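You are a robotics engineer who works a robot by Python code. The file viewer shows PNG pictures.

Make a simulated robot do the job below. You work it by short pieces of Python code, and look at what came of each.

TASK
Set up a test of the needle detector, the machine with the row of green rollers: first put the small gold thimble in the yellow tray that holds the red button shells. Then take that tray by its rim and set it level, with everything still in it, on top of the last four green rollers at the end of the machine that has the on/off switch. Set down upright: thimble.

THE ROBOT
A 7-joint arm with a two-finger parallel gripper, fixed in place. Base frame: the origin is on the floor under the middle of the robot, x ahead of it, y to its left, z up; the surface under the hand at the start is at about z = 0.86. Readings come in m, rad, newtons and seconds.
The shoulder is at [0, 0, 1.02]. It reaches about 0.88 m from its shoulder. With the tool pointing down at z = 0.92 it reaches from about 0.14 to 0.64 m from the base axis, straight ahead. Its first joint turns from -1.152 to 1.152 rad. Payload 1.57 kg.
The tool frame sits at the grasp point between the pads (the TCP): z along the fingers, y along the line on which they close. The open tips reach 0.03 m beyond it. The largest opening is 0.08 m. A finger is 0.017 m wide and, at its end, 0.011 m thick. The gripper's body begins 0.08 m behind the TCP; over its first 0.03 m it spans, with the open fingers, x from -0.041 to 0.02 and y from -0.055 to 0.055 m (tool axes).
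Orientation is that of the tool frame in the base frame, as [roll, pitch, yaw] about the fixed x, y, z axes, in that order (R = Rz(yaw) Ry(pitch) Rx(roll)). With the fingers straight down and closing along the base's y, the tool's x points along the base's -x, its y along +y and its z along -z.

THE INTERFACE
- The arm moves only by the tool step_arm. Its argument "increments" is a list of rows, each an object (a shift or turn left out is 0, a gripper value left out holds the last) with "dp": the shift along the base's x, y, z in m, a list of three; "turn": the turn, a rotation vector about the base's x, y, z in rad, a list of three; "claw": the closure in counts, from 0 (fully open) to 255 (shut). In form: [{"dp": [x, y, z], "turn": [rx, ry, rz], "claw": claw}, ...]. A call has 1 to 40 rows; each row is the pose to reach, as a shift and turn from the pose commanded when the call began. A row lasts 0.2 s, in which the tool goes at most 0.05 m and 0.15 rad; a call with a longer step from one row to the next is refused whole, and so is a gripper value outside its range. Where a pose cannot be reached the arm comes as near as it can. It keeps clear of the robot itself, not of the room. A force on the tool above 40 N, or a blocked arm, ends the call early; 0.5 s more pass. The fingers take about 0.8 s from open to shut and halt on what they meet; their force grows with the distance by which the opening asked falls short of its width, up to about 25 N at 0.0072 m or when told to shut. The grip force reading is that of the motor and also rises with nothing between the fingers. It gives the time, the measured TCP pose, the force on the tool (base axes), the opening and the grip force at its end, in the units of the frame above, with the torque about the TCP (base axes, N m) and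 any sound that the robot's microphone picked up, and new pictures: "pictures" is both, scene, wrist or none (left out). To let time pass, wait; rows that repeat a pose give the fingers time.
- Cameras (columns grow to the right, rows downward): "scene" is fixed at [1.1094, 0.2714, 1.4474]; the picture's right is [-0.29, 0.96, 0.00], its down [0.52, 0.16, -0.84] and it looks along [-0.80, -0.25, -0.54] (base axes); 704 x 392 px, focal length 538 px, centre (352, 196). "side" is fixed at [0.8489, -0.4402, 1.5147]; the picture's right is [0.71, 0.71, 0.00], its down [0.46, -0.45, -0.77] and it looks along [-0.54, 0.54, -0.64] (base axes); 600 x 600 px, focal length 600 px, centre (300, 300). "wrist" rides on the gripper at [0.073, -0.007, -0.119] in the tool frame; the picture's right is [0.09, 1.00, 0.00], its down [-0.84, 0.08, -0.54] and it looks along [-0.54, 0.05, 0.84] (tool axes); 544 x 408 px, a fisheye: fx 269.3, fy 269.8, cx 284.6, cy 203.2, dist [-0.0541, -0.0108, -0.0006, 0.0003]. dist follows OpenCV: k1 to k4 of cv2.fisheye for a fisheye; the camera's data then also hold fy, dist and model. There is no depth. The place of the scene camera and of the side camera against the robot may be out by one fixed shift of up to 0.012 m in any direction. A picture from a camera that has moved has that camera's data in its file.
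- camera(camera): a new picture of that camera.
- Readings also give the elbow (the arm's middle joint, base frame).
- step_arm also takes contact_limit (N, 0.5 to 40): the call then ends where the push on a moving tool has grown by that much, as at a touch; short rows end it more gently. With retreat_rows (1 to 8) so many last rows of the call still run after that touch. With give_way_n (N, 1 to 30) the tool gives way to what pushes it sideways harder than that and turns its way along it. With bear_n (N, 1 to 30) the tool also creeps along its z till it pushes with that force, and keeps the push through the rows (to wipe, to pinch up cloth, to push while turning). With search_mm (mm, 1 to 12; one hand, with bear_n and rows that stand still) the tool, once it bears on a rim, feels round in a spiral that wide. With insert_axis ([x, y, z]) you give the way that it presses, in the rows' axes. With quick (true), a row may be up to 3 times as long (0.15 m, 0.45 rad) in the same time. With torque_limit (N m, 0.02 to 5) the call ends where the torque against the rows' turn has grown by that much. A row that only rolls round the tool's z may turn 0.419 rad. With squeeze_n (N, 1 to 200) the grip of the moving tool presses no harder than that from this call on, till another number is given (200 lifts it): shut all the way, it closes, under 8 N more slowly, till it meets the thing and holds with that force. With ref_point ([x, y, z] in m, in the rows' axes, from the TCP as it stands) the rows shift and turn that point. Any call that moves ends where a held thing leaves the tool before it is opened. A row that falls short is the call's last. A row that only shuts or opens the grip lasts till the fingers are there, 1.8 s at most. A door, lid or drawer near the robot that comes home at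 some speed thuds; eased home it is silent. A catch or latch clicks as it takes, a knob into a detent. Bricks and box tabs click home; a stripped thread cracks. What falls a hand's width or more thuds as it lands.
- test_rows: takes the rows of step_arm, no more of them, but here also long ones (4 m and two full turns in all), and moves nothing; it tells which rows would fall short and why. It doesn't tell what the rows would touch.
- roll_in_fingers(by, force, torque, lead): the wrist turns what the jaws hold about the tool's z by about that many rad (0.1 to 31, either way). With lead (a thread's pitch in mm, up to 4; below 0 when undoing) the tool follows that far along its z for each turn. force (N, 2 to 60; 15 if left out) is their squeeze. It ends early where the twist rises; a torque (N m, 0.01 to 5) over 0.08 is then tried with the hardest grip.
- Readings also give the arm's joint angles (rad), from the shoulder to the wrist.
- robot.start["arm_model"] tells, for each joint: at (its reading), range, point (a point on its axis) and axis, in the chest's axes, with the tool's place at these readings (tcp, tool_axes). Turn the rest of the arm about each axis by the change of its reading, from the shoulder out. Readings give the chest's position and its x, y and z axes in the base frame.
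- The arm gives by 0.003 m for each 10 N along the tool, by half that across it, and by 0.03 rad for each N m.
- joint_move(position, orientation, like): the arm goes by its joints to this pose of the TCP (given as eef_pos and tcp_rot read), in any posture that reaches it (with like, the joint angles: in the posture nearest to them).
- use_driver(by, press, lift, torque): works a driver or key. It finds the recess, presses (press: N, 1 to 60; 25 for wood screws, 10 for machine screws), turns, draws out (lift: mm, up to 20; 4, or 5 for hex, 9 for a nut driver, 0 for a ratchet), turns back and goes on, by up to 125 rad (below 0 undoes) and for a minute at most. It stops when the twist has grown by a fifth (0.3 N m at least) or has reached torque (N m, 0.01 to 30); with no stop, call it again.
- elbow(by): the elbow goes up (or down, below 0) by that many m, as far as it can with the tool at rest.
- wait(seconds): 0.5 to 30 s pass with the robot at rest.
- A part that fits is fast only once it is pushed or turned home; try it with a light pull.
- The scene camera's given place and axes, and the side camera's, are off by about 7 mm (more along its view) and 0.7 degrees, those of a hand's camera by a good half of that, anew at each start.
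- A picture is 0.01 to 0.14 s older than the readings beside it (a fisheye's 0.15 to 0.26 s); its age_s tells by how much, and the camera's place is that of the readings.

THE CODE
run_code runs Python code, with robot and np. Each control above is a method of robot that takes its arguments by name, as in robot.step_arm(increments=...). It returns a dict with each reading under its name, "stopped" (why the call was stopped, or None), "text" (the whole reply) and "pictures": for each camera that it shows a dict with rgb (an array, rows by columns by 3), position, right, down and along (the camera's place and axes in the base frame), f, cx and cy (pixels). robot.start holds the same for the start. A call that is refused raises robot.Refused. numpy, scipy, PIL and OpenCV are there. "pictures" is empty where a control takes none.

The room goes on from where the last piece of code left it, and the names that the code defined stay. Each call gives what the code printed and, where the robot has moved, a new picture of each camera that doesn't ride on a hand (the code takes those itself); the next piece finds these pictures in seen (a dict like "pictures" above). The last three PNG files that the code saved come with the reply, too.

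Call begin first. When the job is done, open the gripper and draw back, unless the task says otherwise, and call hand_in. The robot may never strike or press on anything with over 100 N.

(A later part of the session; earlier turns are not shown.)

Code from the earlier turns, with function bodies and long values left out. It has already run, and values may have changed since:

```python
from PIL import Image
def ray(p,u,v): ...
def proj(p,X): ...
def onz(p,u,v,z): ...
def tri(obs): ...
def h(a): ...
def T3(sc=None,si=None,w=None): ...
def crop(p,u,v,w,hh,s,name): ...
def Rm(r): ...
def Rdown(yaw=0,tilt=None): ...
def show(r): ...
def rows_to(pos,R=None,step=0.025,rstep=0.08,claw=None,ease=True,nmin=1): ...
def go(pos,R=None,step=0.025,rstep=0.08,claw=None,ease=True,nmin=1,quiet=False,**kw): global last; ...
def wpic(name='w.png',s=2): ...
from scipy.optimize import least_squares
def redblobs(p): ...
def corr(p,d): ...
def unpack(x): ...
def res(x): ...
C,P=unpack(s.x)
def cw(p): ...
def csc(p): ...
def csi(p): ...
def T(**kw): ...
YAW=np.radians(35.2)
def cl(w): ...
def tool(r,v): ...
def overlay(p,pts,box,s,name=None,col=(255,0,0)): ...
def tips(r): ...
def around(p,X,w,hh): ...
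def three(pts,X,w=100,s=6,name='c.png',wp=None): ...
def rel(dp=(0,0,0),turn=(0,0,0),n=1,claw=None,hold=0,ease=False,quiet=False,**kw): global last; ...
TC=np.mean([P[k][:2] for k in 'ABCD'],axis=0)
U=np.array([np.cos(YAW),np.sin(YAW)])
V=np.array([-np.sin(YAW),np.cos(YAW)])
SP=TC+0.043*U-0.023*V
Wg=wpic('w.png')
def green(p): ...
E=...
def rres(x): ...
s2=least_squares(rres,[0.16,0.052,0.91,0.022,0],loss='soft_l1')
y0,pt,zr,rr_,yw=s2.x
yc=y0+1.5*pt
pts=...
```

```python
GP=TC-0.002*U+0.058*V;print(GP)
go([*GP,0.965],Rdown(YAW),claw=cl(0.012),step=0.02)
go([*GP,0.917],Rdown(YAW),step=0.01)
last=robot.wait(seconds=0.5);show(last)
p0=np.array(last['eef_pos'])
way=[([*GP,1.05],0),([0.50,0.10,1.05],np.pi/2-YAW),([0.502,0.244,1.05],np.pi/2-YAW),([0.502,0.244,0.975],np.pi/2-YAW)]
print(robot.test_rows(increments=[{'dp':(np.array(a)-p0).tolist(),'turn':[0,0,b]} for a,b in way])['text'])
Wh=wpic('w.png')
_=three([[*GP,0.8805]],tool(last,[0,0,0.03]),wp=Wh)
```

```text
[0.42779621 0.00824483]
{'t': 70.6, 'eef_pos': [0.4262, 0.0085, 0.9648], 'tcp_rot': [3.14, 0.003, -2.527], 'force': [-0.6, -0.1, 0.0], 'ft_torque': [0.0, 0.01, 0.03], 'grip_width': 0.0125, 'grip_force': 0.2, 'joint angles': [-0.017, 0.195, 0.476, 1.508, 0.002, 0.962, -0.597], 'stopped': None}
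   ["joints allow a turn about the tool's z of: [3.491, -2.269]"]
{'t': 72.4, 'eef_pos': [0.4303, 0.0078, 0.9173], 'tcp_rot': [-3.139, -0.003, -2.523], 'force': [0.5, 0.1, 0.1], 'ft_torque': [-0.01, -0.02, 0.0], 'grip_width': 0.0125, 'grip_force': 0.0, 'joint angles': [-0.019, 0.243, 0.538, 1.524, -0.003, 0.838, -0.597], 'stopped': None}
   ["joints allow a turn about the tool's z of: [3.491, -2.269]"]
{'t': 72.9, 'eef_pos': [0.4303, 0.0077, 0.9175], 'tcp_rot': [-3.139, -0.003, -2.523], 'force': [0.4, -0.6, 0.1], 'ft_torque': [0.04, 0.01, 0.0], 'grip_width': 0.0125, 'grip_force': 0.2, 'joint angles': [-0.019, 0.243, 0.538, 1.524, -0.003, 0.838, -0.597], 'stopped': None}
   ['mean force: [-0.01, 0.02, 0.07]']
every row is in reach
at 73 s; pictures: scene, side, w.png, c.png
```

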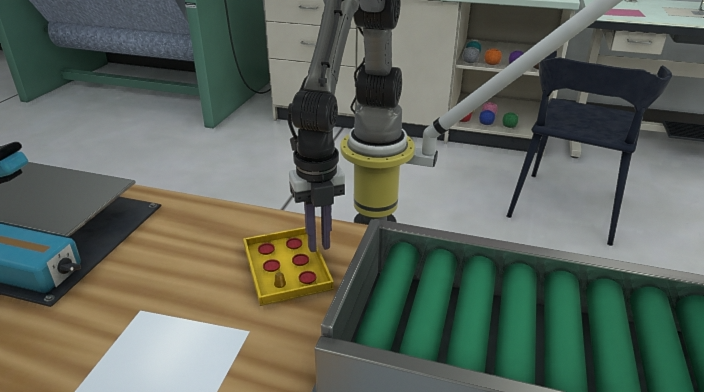

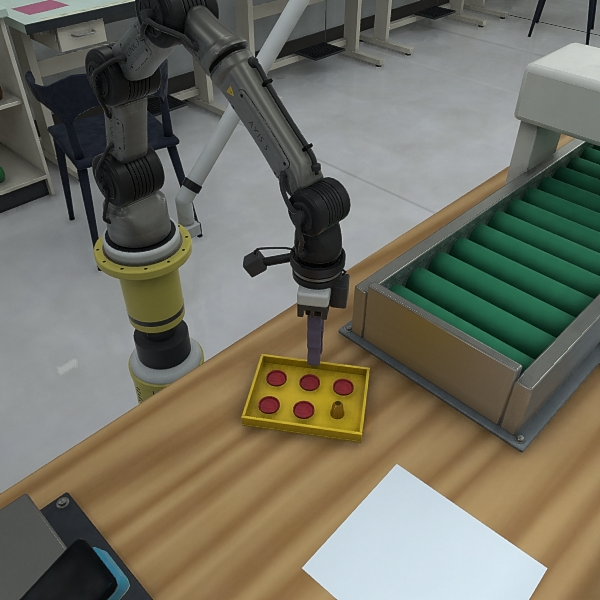

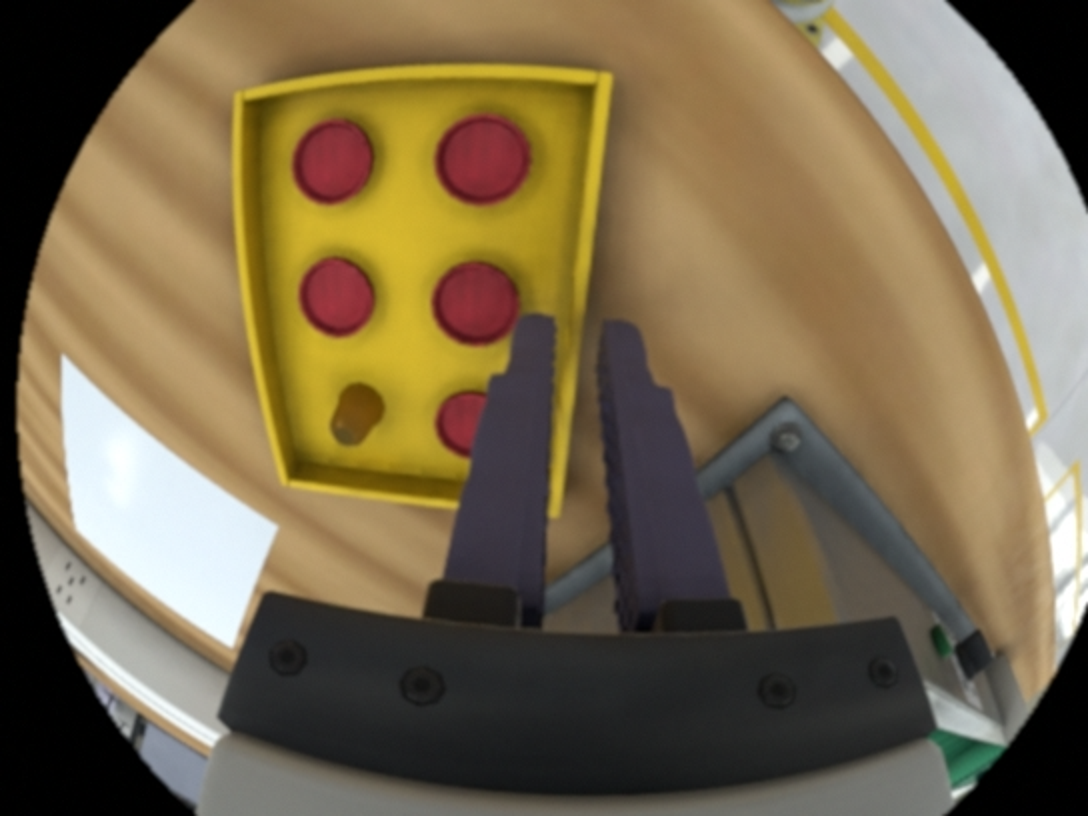

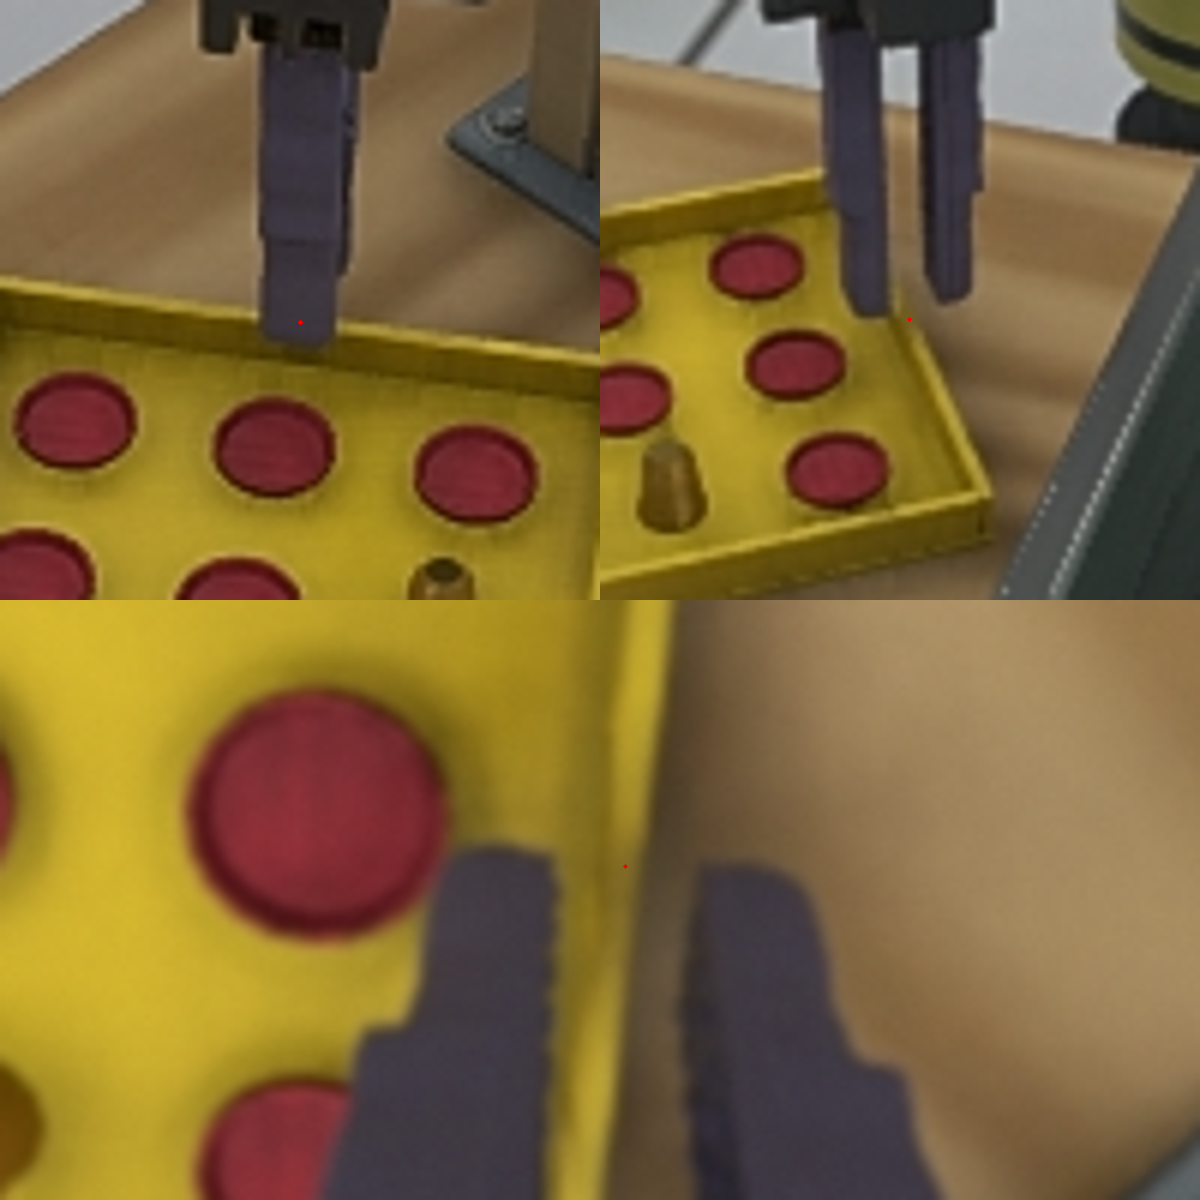

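```python
d=0.0015*V-0.001*U
rel([d[0],d[1],-0.005],n=3,hold=1)
rel([0,0,-0.0125],n=8,contact_limit=2.5)
last=robot.wait(seconds=0.5);show(last)
Wi=wpic('w.png')
_=three([[*GP,0.8805]],tool(last,[0,0,0.03]),wp=Wi)
```

```text
{'t': 73.8, 'eef_pos': [0.428, 0.0081, 0.9117], 'tcp_rot': [-3.139, -0.003, -2.523], 'force': [-0.1, -1.1, 0.3], 'ft_torque': [-0.02, -0.02, -0.03], 'grip_width': 0.0125, 'grip_force': 0.0, 'joint angles': [-0.021, 0.241, 0.548, 1.532, -0.003, 0.82, -0.595], 'stopped': None}
   ["joints allow a turn about the tool's z of: [3.491, -2.269]"]
{'t': 75.7, 'eef_pos': [0.4277, 0.0082, 0.8992], 'tcp_rot': [-3.139, -0.003, -2.523], 'force': [0.9, -0.2, 0.6], 'ft_torque': [-0.01, -0.03, 0.05], 'grip_width': 0.0125, 'grip_force': 0.0, 'joint angles': [-0.021, 0.255, 0.562, 1.534, -0.003, 0.789, -0.595], 'stopped': None}
   ["joints allow a turn about the tool's z of: [3.491, -2.269]"]
{'t': 76.2, 'eef_pos': [0.4277, 0.0082, 0.8993], 'tcp_rot': [-3.139, -0.003, -2.523], 'force': [0.0, -0.4, 1.2], 'ft_torque': [0.04, -0.02, -0.03], 'grip_width': 0.0125, 'grip_force': 0.0, 'joint angles': [-0.021, 0.255, 0.562, 1.534, -0.003, 0.789, -0.595], 'stopped': None}
   ['mean force: [0.04, -0.21, 0.03]']
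at 76 s; pictures: scene, side, w.png, c.png
```

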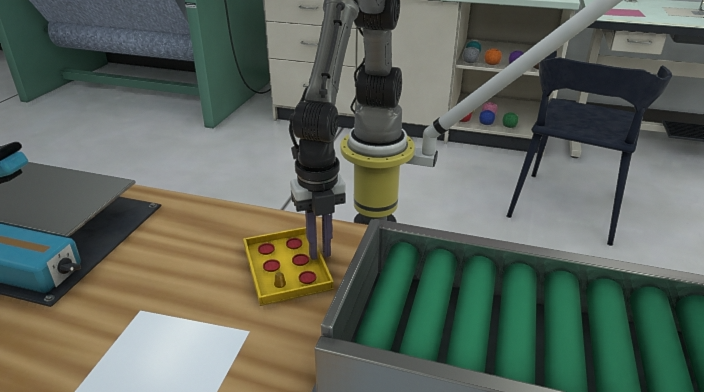

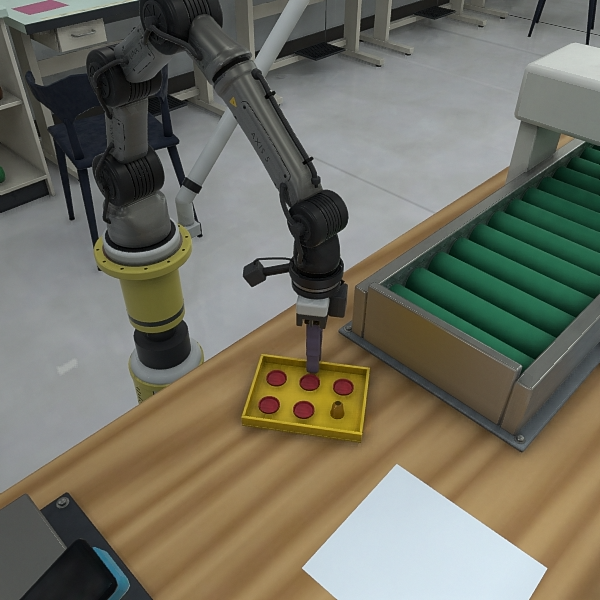

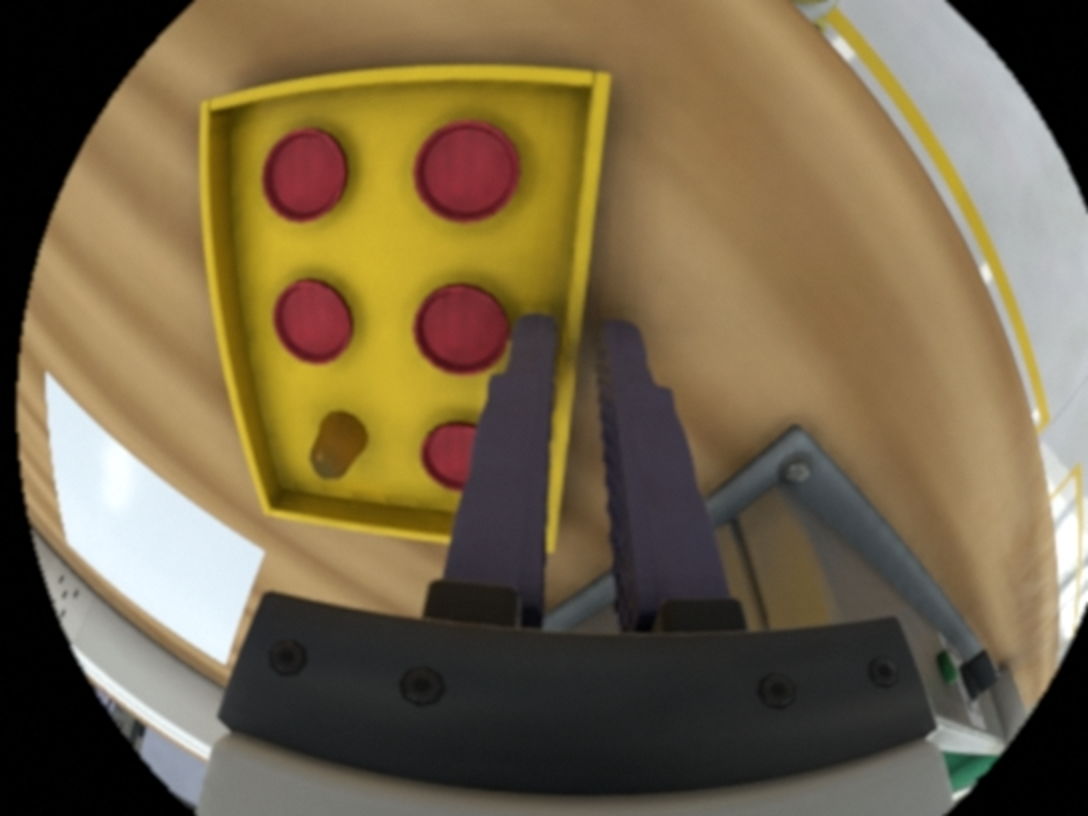

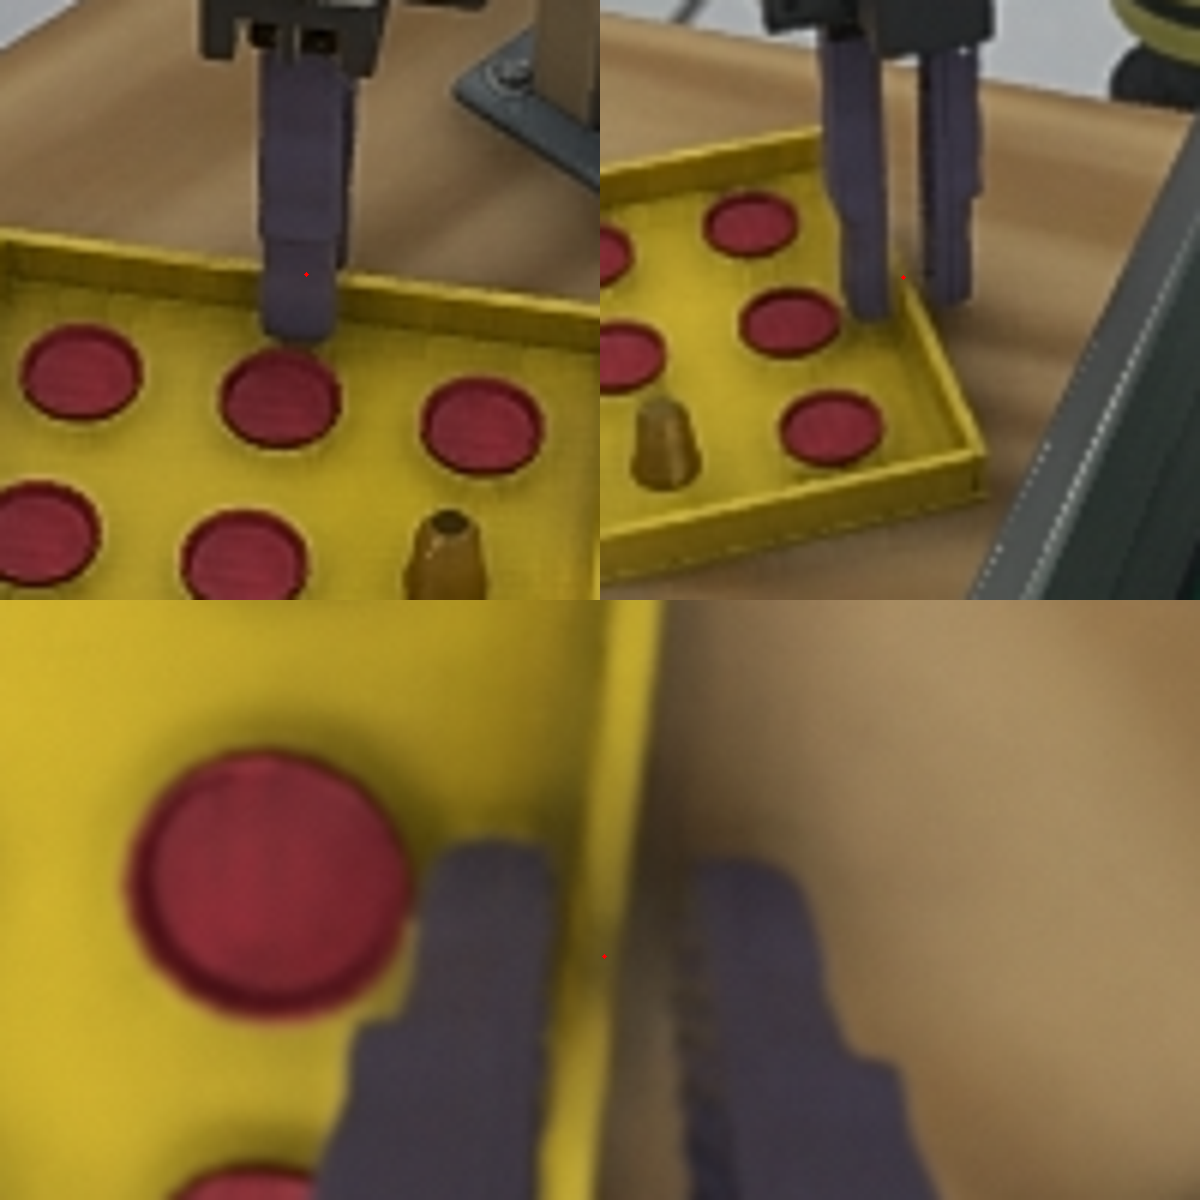

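```python
d=-0.001*V
rel([d[0],d[1],0],claw=cl(0.009),hold=2)
rel([0,0,-0.0042],n=5,contact_limit=2.5)
def meanft(n=12):
    global last
    F=[];Tq=[]
    for _ in range(n):
        last=robot.wait(seconds=0.5);F.append(last['force']);Tq.append(last['ft_torque'])
    print('F',np.mean(F,0).round(2),'T',np.mean(Tq,0).round(3))
rel(claw=255,hold=5,squeeze_n=200)
Wj=wpic('w.png')
_=three([],tool(last,[0,0,0.03]),wp=Wj)
```

```text
{'t': 77.1, 'eef_pos': [0.428, 0.0073, 0.8987], 'tcp_rot': [-3.139, -0.003, -2.523], 'force': [1.0, 0.2, -0.4], 'ft_torque': [0.04, 0.0, 0.0], 'grip_width': 0.0083, 'grip_force': 0.0, 'joint angles': [-0.019, 0.258, 0.562, 1.532, -0.005, 0.791, -0.597], 'stopped': None}
   ['mean force: [-0.09, -0.13, 0.29]', "joints allow a turn about the tool's z of: [3.491, -2.269]"]
{'t': 78.3, 'eef_pos': [0.429, 0.0069, 0.8939], 'tcp_rot': [-3.139, -0.003, -2.523], 'force': [-0.1, -0.5, 0.5], 'ft_torque': [0.03, 0.02, -0.01], 'grip_width': 0.0083, 'grip_force': 0.1, 'joint angles': [-0.017, 0.264, 0.567, 1.532, -0.005, 0.778, -0.597], 'stopped': None}
   ["joints allow a turn about the tool's z of: [3.491, -2.269]"]
{'t': 79.9, 'eef_pos': [0.429, 0.0068, 0.8938], 'tcp_rot': [-3.14, -0.003, -2.522], 'force': [-0.9, -0.2, 0.7], 'ft_torque': [0.0, 0.0, -0.01], 'grip_width': 0.0035, 'grip_force': 24.7, 'joint angles': [-0.017, 0.264, 0.567, 1.532, -0.003, 0.78, -0.597], 'stopped': None}
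   ['mean force: [-0.08, -0.14, -0.02]', "joints allow a turn about the tool's z of: [3.491, -2.269]"]
at 80 s; pictures: scene, side, w.png, c.png
```

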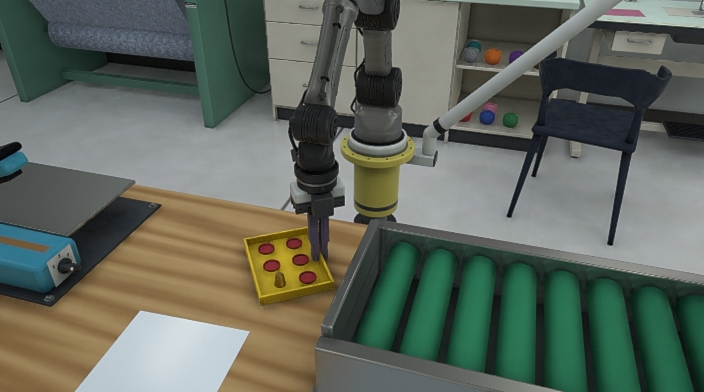

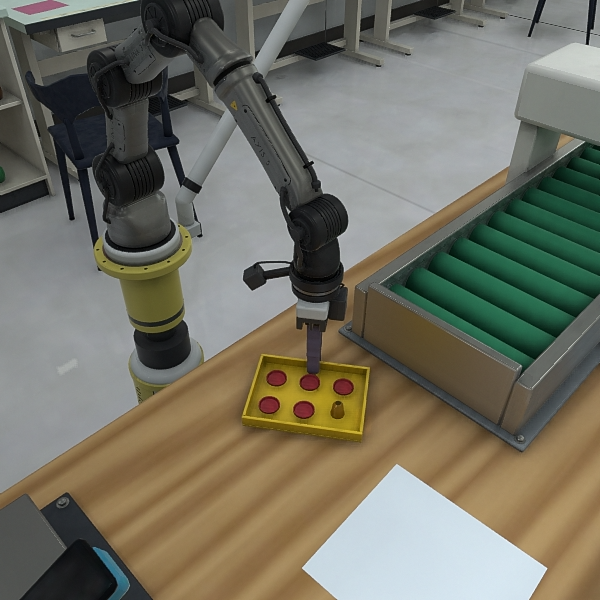

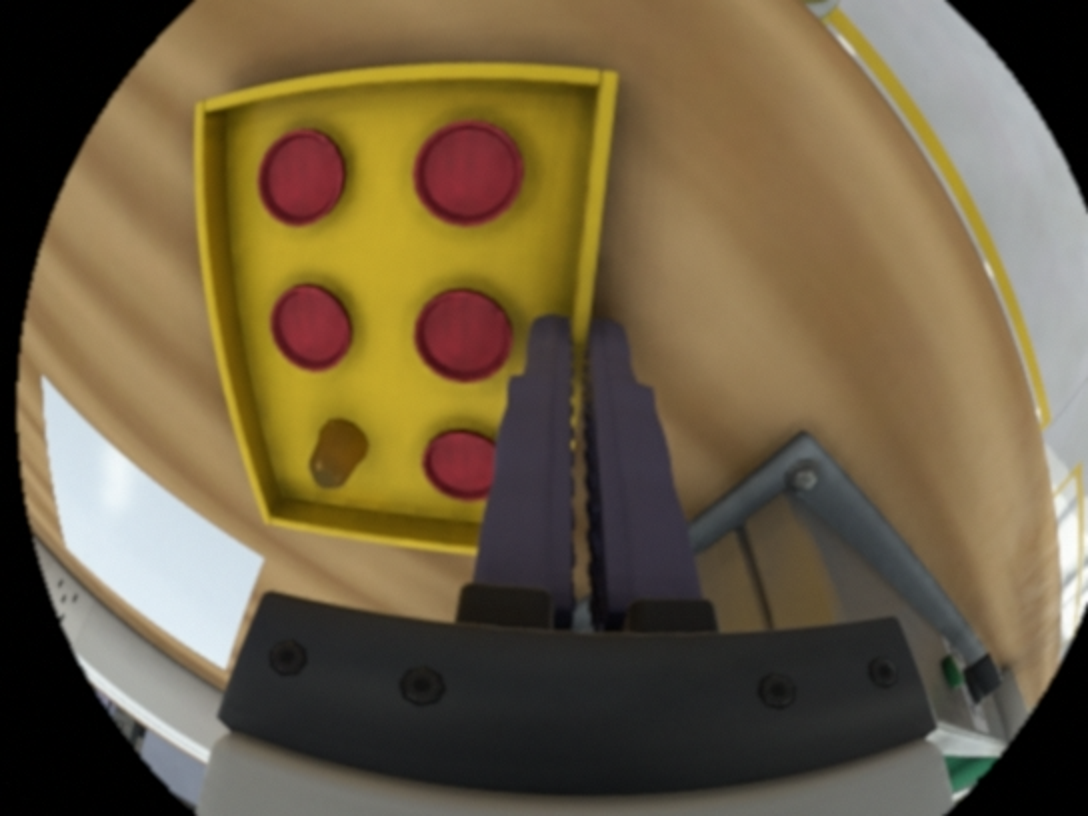

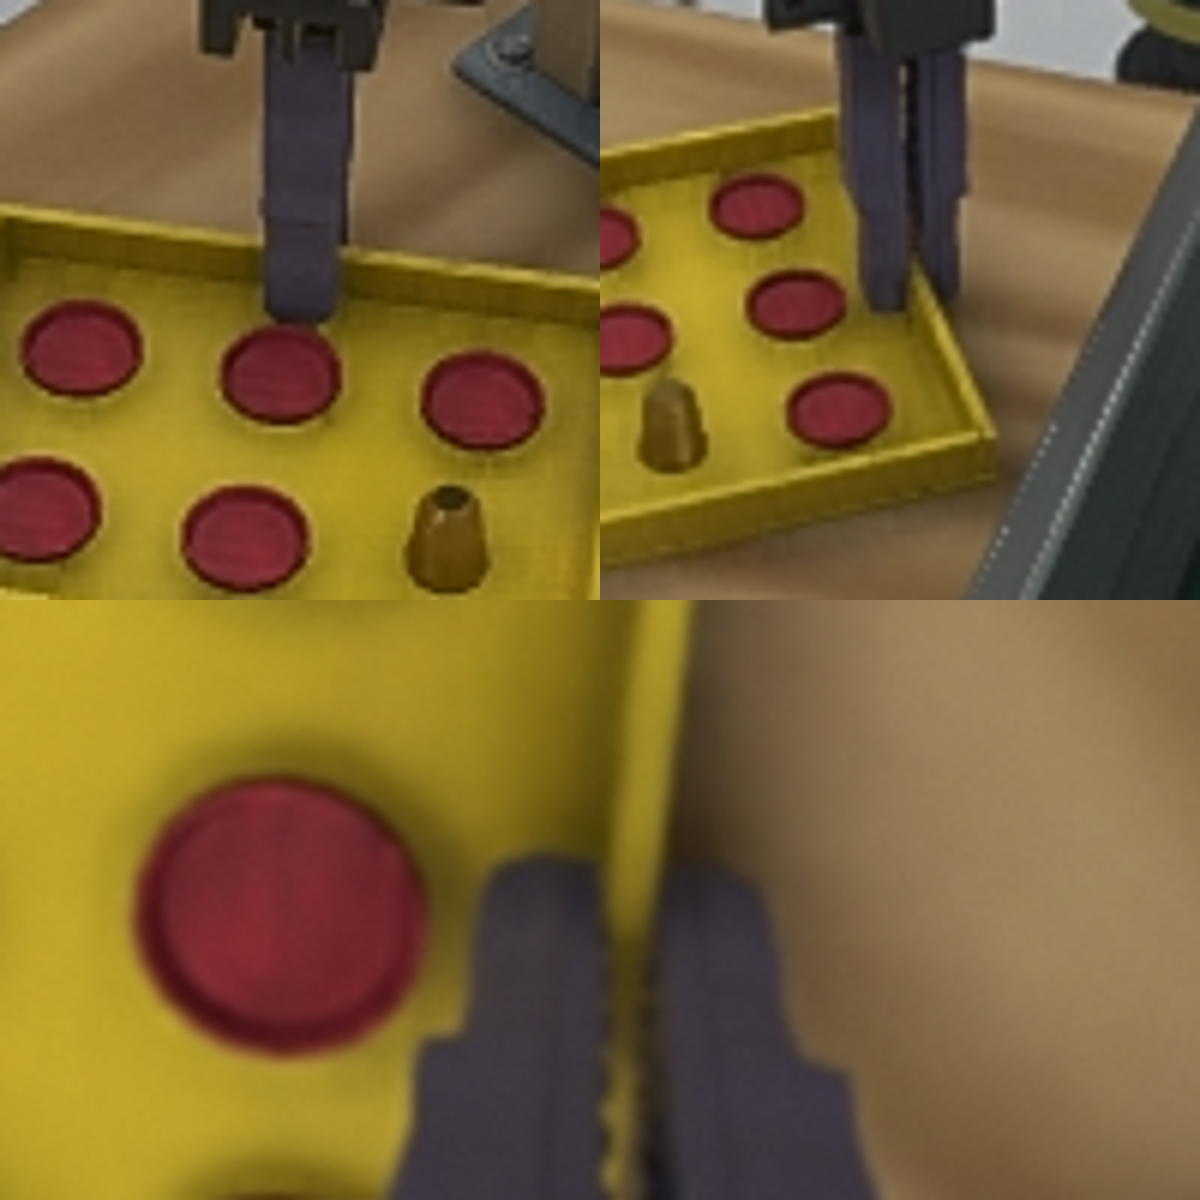

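```python
ZG=last['eef_pos'][2]
rel([0,0,0.02],n=10,ease=True,hold=3)
Wk=wpic('w.png')
def blobs5(p):
    b=[x for x in redblobs(p) if x[1]>300]
    return np.array(sorted([x[0] for x in b],key=lambda q:(q[0]>195,q[1])))
print(blobs5(Wj).round(1));print(blobs5(Wk).round(1))
_=three([],[*TC,0.89],w=150,s=4,wp=Wk)
```

```text
{'t': 82.6, 'eef_pos': [0.4287, 0.0069, 0.9148], 'tcp_rot': [-3.138, -0.001, -2.522], 'force': [-0.5, 0.4, 0.2], 'ft_torque': [-0.04, 0.0, 0.02], 'grip_width': 0.0, 'grip_force': 17.8, 'joint angles': [-0.017, 0.239, 0.541, 1.529, -0.003, 0.831, -0.599], 'stopped': None}
   ['mean force: [-0.15, 0.09, 0.29]', "joints allow a turn about the tool's z of: [3.491, -2.269]"]
[[150.3  88.2]
 [155.1 163.5]
 [233.8  86. ]
 [231.5 167.6]
 [230.4 232.1]]
[[166.   83.1]
 [168.7 151.2]
 [240.3  81.7]
 [237.6 154.2]
 [237.3 215. ]]
at 83 s; pictures: scene, side, w.png, c.png
```

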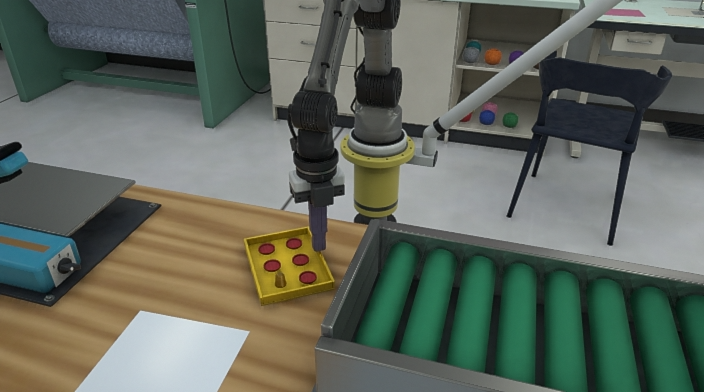

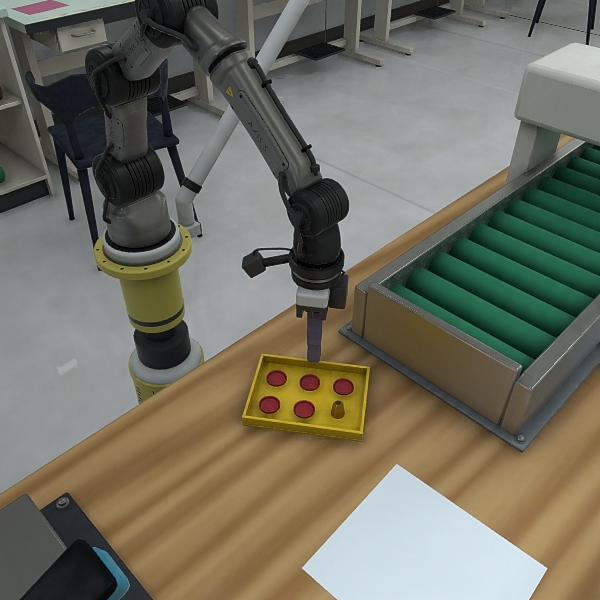

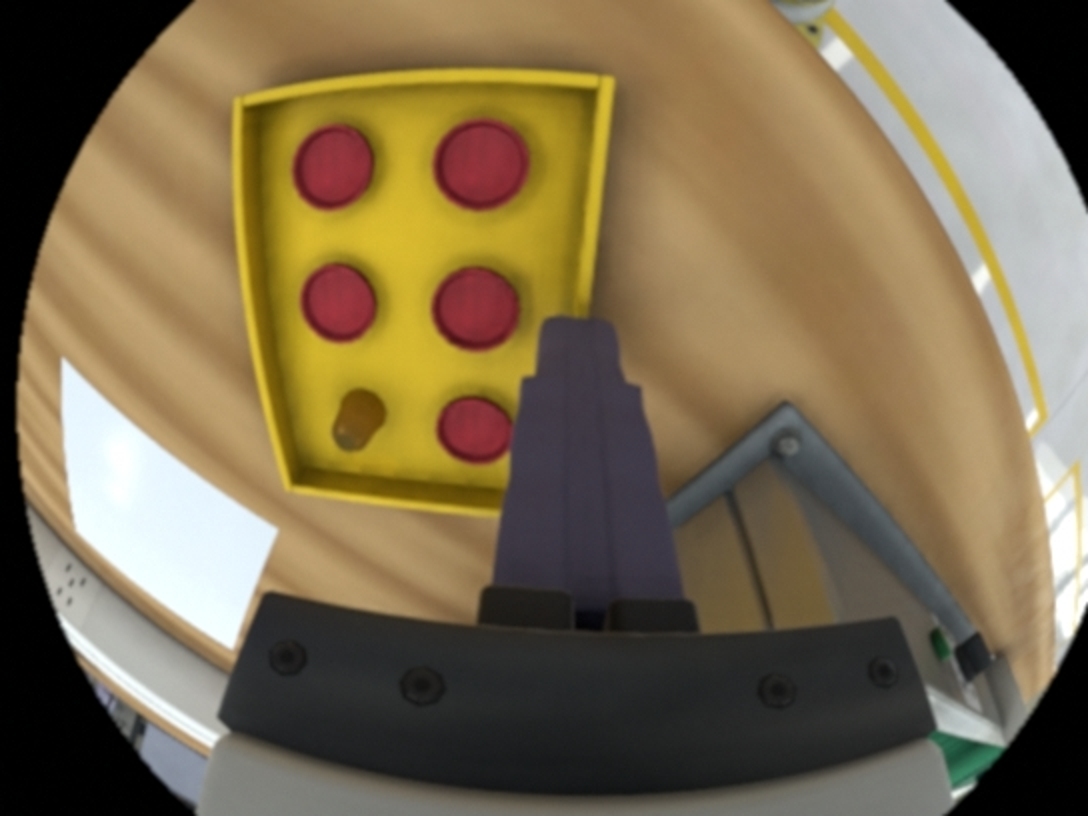

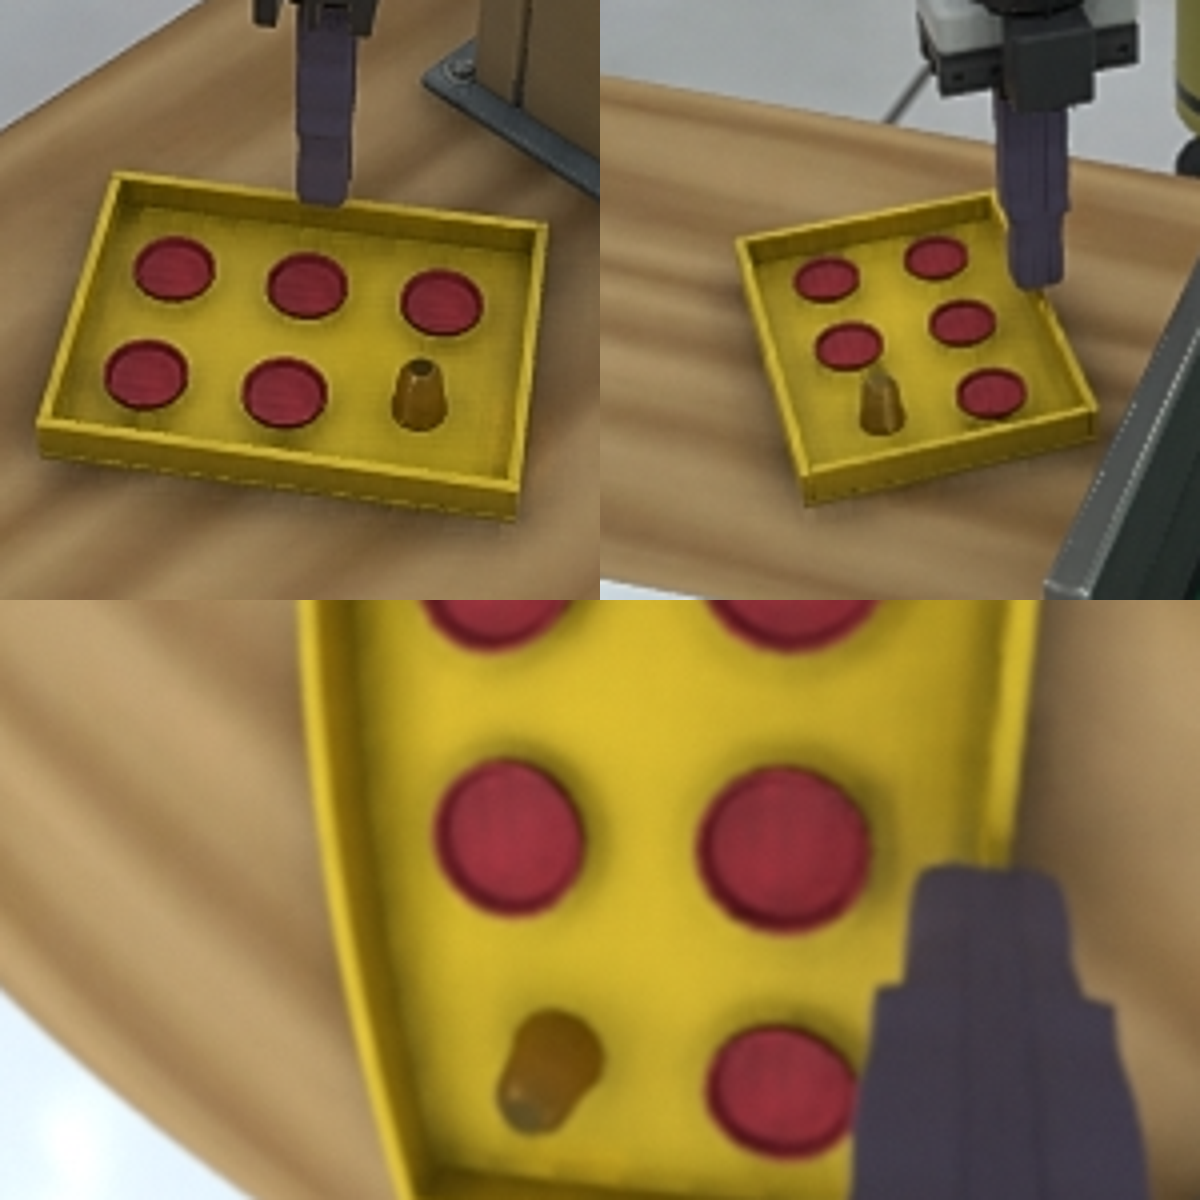

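```python
rel(claw=cl(0.009),hold=3)
rel([0,0,-0.010],n=6,contact_limit=2.5)
Wl=wpic('w.png')
rel([0,0,-0.013],n=13,contact_limit=2.5)
Wl=wpic('w.png')
_=three([],tool(last,[0,0,0.03]),w=60,s=10,wp=Wl)
```

```text
{'t': 83.8, 'eef_pos': [0.4286, 0.0069, 0.9148], 'tcp_rot': [-3.138, -0.001, -2.522], 'force': [-0.4, -0.9, 0.6], 'ft_torque': [0.0, 0.0, 0.02], 'grip_width': 0.0099, 'grip_force': 0.1, 'joint angles': [-0.017, 0.239, 0.541, 1.529, -0.003, 0.831, -0.599], 'stopped': None}
   ['mean force: [0.21, 0.02, 0.07]', "joints allow a turn about the tool's z of: [3.491, -2.269]"]
{'t': 85.5, 'eef_pos': [0.428, 0.0072, 0.9052], 'tcp_rot': [-3.138, -0.001, -2.522], 'force': [0.1, 0.1, -0.2], 'ft_torque': [0.01, -0.04, -0.01], 'grip_width': 0.0099, 'grip_force': 0.1, 'joint angles': [-0.017, 0.251, 0.553, 1.529, -0.003, 0.806, -0.599], 'stopped': None}
   ["joints allow a turn about the tool's z of: [3.491, -2.269]"]
{'t': 88.8, 'eef_pos': [0.4288, 0.0064, 0.8939], 'tcp_rot': [-3.138, -0.001, -2.522], 'force': [-0.6, -0.2, 0.6], 'ft_torque': [0.0, 0.01, -0.03], 'grip_width': 0.0099, 'grip_force': 0.0, 'joint angles': [-0.017, 0.264, 0.567, 1.532, -0.005, 0.777, -0.599], 'stopped': "stopped in row 13: the force on the tool changed by as much as was asked; the commanded pose now lies on the row's line, as far along as the tool got"}
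   ["joints allow a turn about the tool's z of: [3.491, -2.269]", "stopped in row 13: the force on the tool changed by as much as was asked; the commanded pose now lies on the row's line, as far along as the tool got"]
at 89 s; pictures: scene, side, w.png, c.png
```

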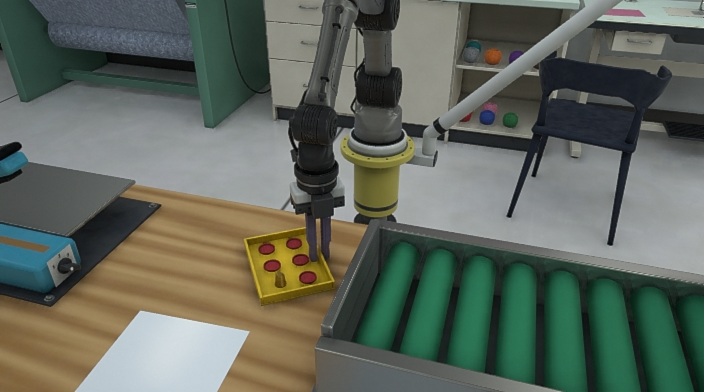

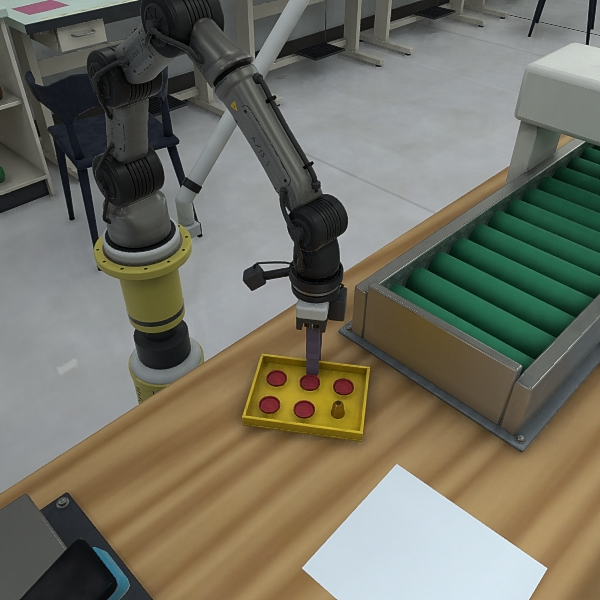

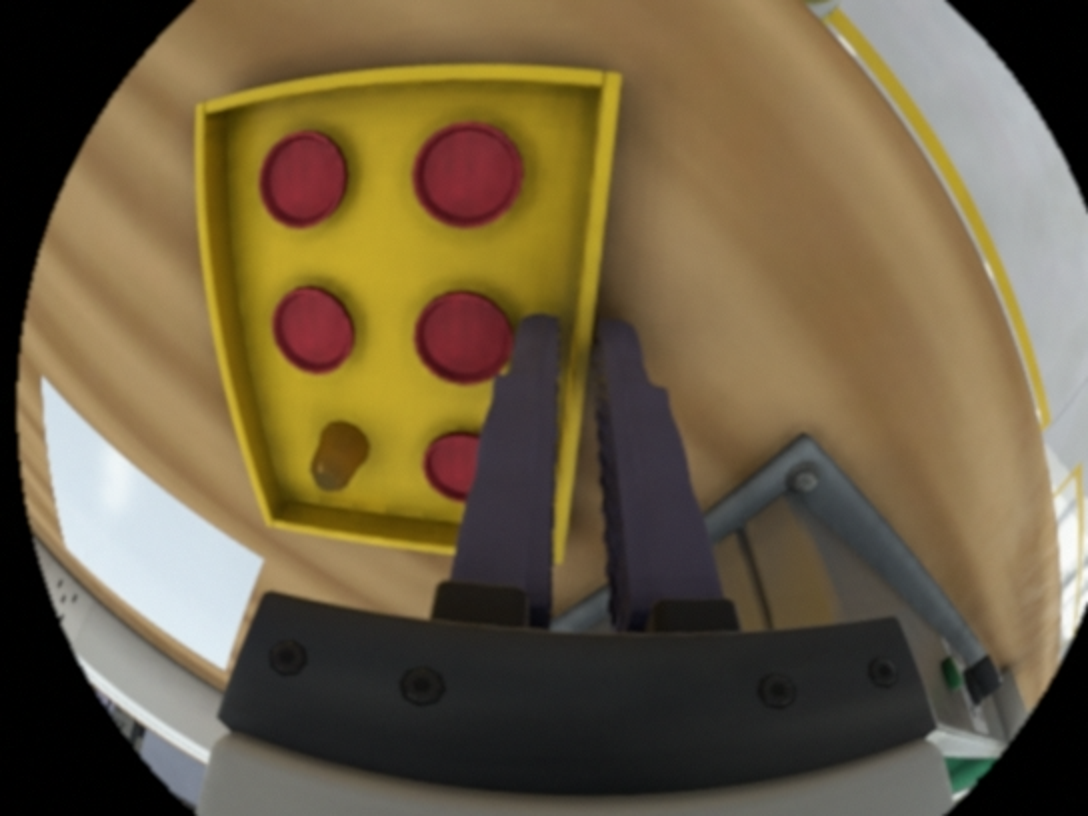

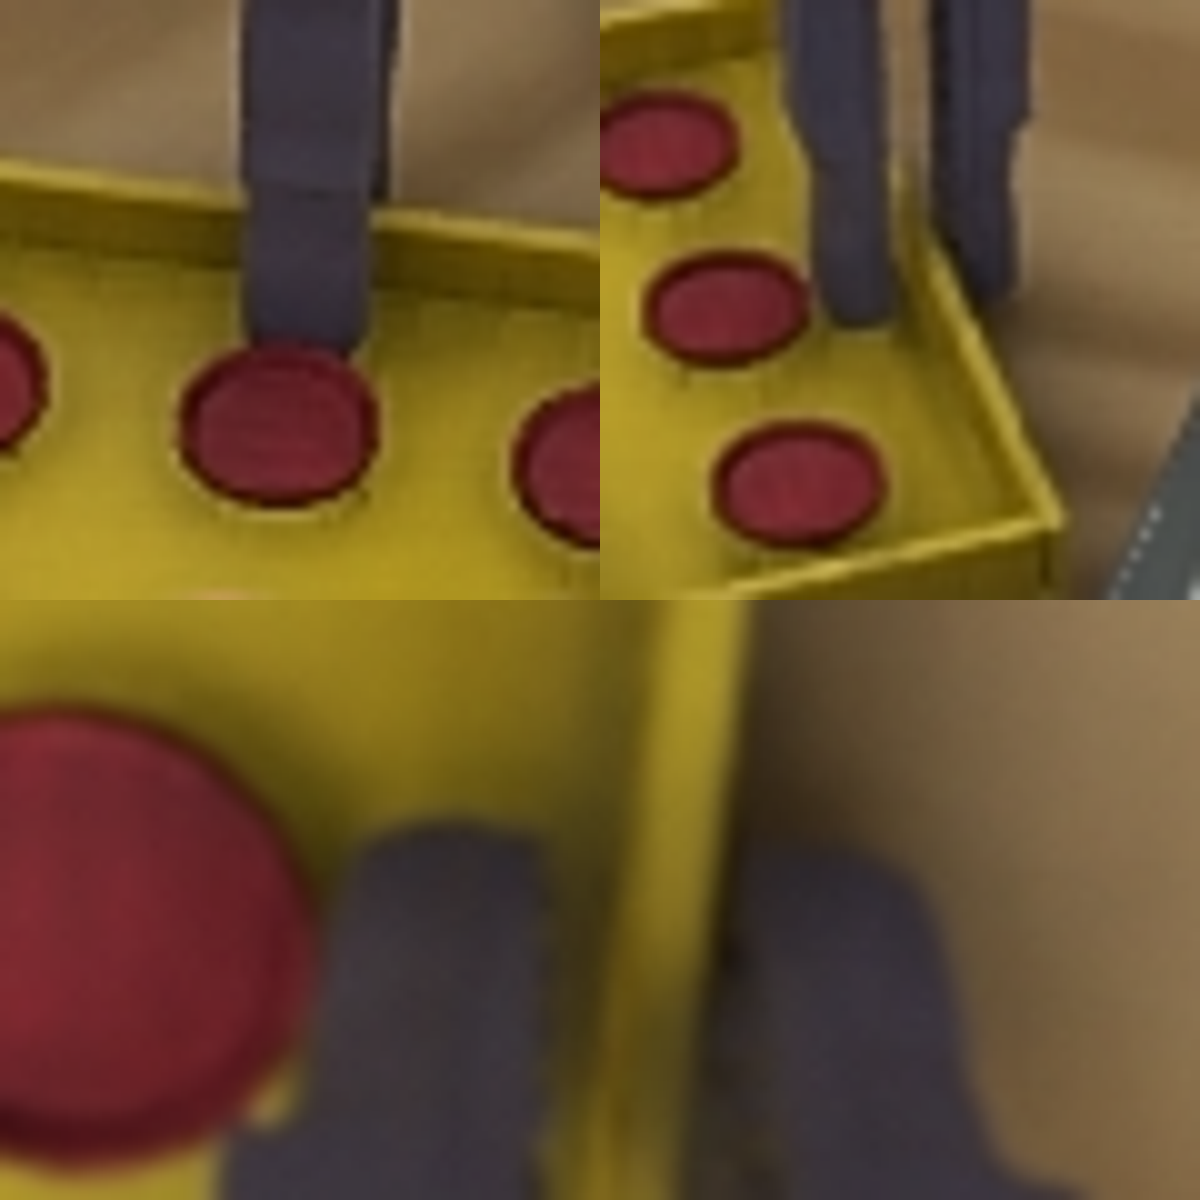

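```python
BM=np.array([[ (P[k][:2]-TC)@U,(P[k][:2]-TC)@V,0] for k in ['b1','b3','b2','b4','b5']])
def fine_blobs(p):
    a=p['rgb'].astype(float)
    s=np.clip(((a[...,0]-a[...,1])/(a[...,0]+1)-0.3)/0.2,0,1)*np.clip((a[...,2]/(a[...,1]+1)-0.45)/0.3,0,1)
    out=[]
    for c in blobs5(p):
        yy,xx=np.mgrid[:408,:544]; m=(np.hypot(xx-c[0],yy-c[1])<33)*s
        out.append([(m*xx).sum()/m.sum(),(m*yy).sum()/m.sum()])
    return np.array(out)
import re
def mf(r):
    m=re.search(r'mean force: (\[.*?\])',r['text']); return m and m.group(1)
rel([*(0.0006*V),0],hold=1,quiet=True)
rel(claw=255,hold=5,squeeze_n=200)
Wm=wpic(None);B0=fine_blobs(Wm)
ims=[Wm['rgb']]
for i in range(5):
    rel([0,0,0.001],hold=5,quiet=True)
    w=wpic(None);B=fine_blobs(w);ims.append(w['rgb'])
    print(last['eef_pos'],last['grip_width'],last['grip_force'],mf(last),last['ft_torque'],(B-B0).round(1).tolist(),last['stopped'])
    if last['grip_width']<0.001:break
Image.fromarray(w['rgb']).resize((1088,816),Image.BICUBIC).save('w.png')
_=three([],[*TC,0.88],w=150,s=4,wp=w)
```

```text
{'t': 90.9, 'eef_pos': [0.429, 0.0064, 0.894], 'tcp_rot': [-3.138, -0.001, -2.522], 'force': [0.8, 0.4, -0.6], 'ft_torque': [0.04, 0.02, 0.0], 'grip_width': 0.0035, 'grip_force': 24.9, 'joint angles': [-0.017, 0.264, 0.567, 1.532, -0.003, 0.778, -0.599], 'stopped': None}
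   ['mean force: [0.01, 0.05, 0.2]', "joints allow a turn about the tool's z of: [3.491, -2.269]"]
[0.429, 0.0064, 0.894] 0.0035 25.3 [0.29, -0.04, 0.17] [0.07, -0.03, -0.02] [[-0.0, -0.0], [-0.0, 0.0], [-0.0, 0.0], [-0.0, 0.0], [0.0, -0.0]] None
[0.4279, 0.0063, 0.8961] 0.0035 25.3 [-0.14, -0.17, -1.23] [0.08, 0.05, -0.03] [[0.0, -0.0], [0.0, -0.0], [-0.0, -0.1], [-0.1, -0.0], [0.1, -0.0]] None
[0.4275, 0.0064, 0.8958] 0.0035 24.5 [0.04, 0.14, -1.19] [0.11, 0.07, -0.01] [[0.1, -0.0], [0.1, -0.1], [-0.0, 0.0], [0.0, -0.0], [0.1, -0.1]] None
[0.4281, 0.0072, 0.8982] 0.0035 25.2 [-0.07, 0.06, -1.06] [0.02, 0.02, 0.03] [[0.1, -0.0], [0.2, -0.1], [-0.0, 0.0], [0.1, -0.1], [0.1, -0.1]] None
[0.4287, 0.0064, 0.8982] 0.0035 24.8 [-0.05, 0.02, -1.56] [0.09, 0.05, 0.0] [[0.2, 0.0], [0.2, -0.1], [-0.0, 0.0], [0.0, -0.1], [0.1, -0.1]] None
at 97 s; pictures: scene, side, w.png, c.png
```

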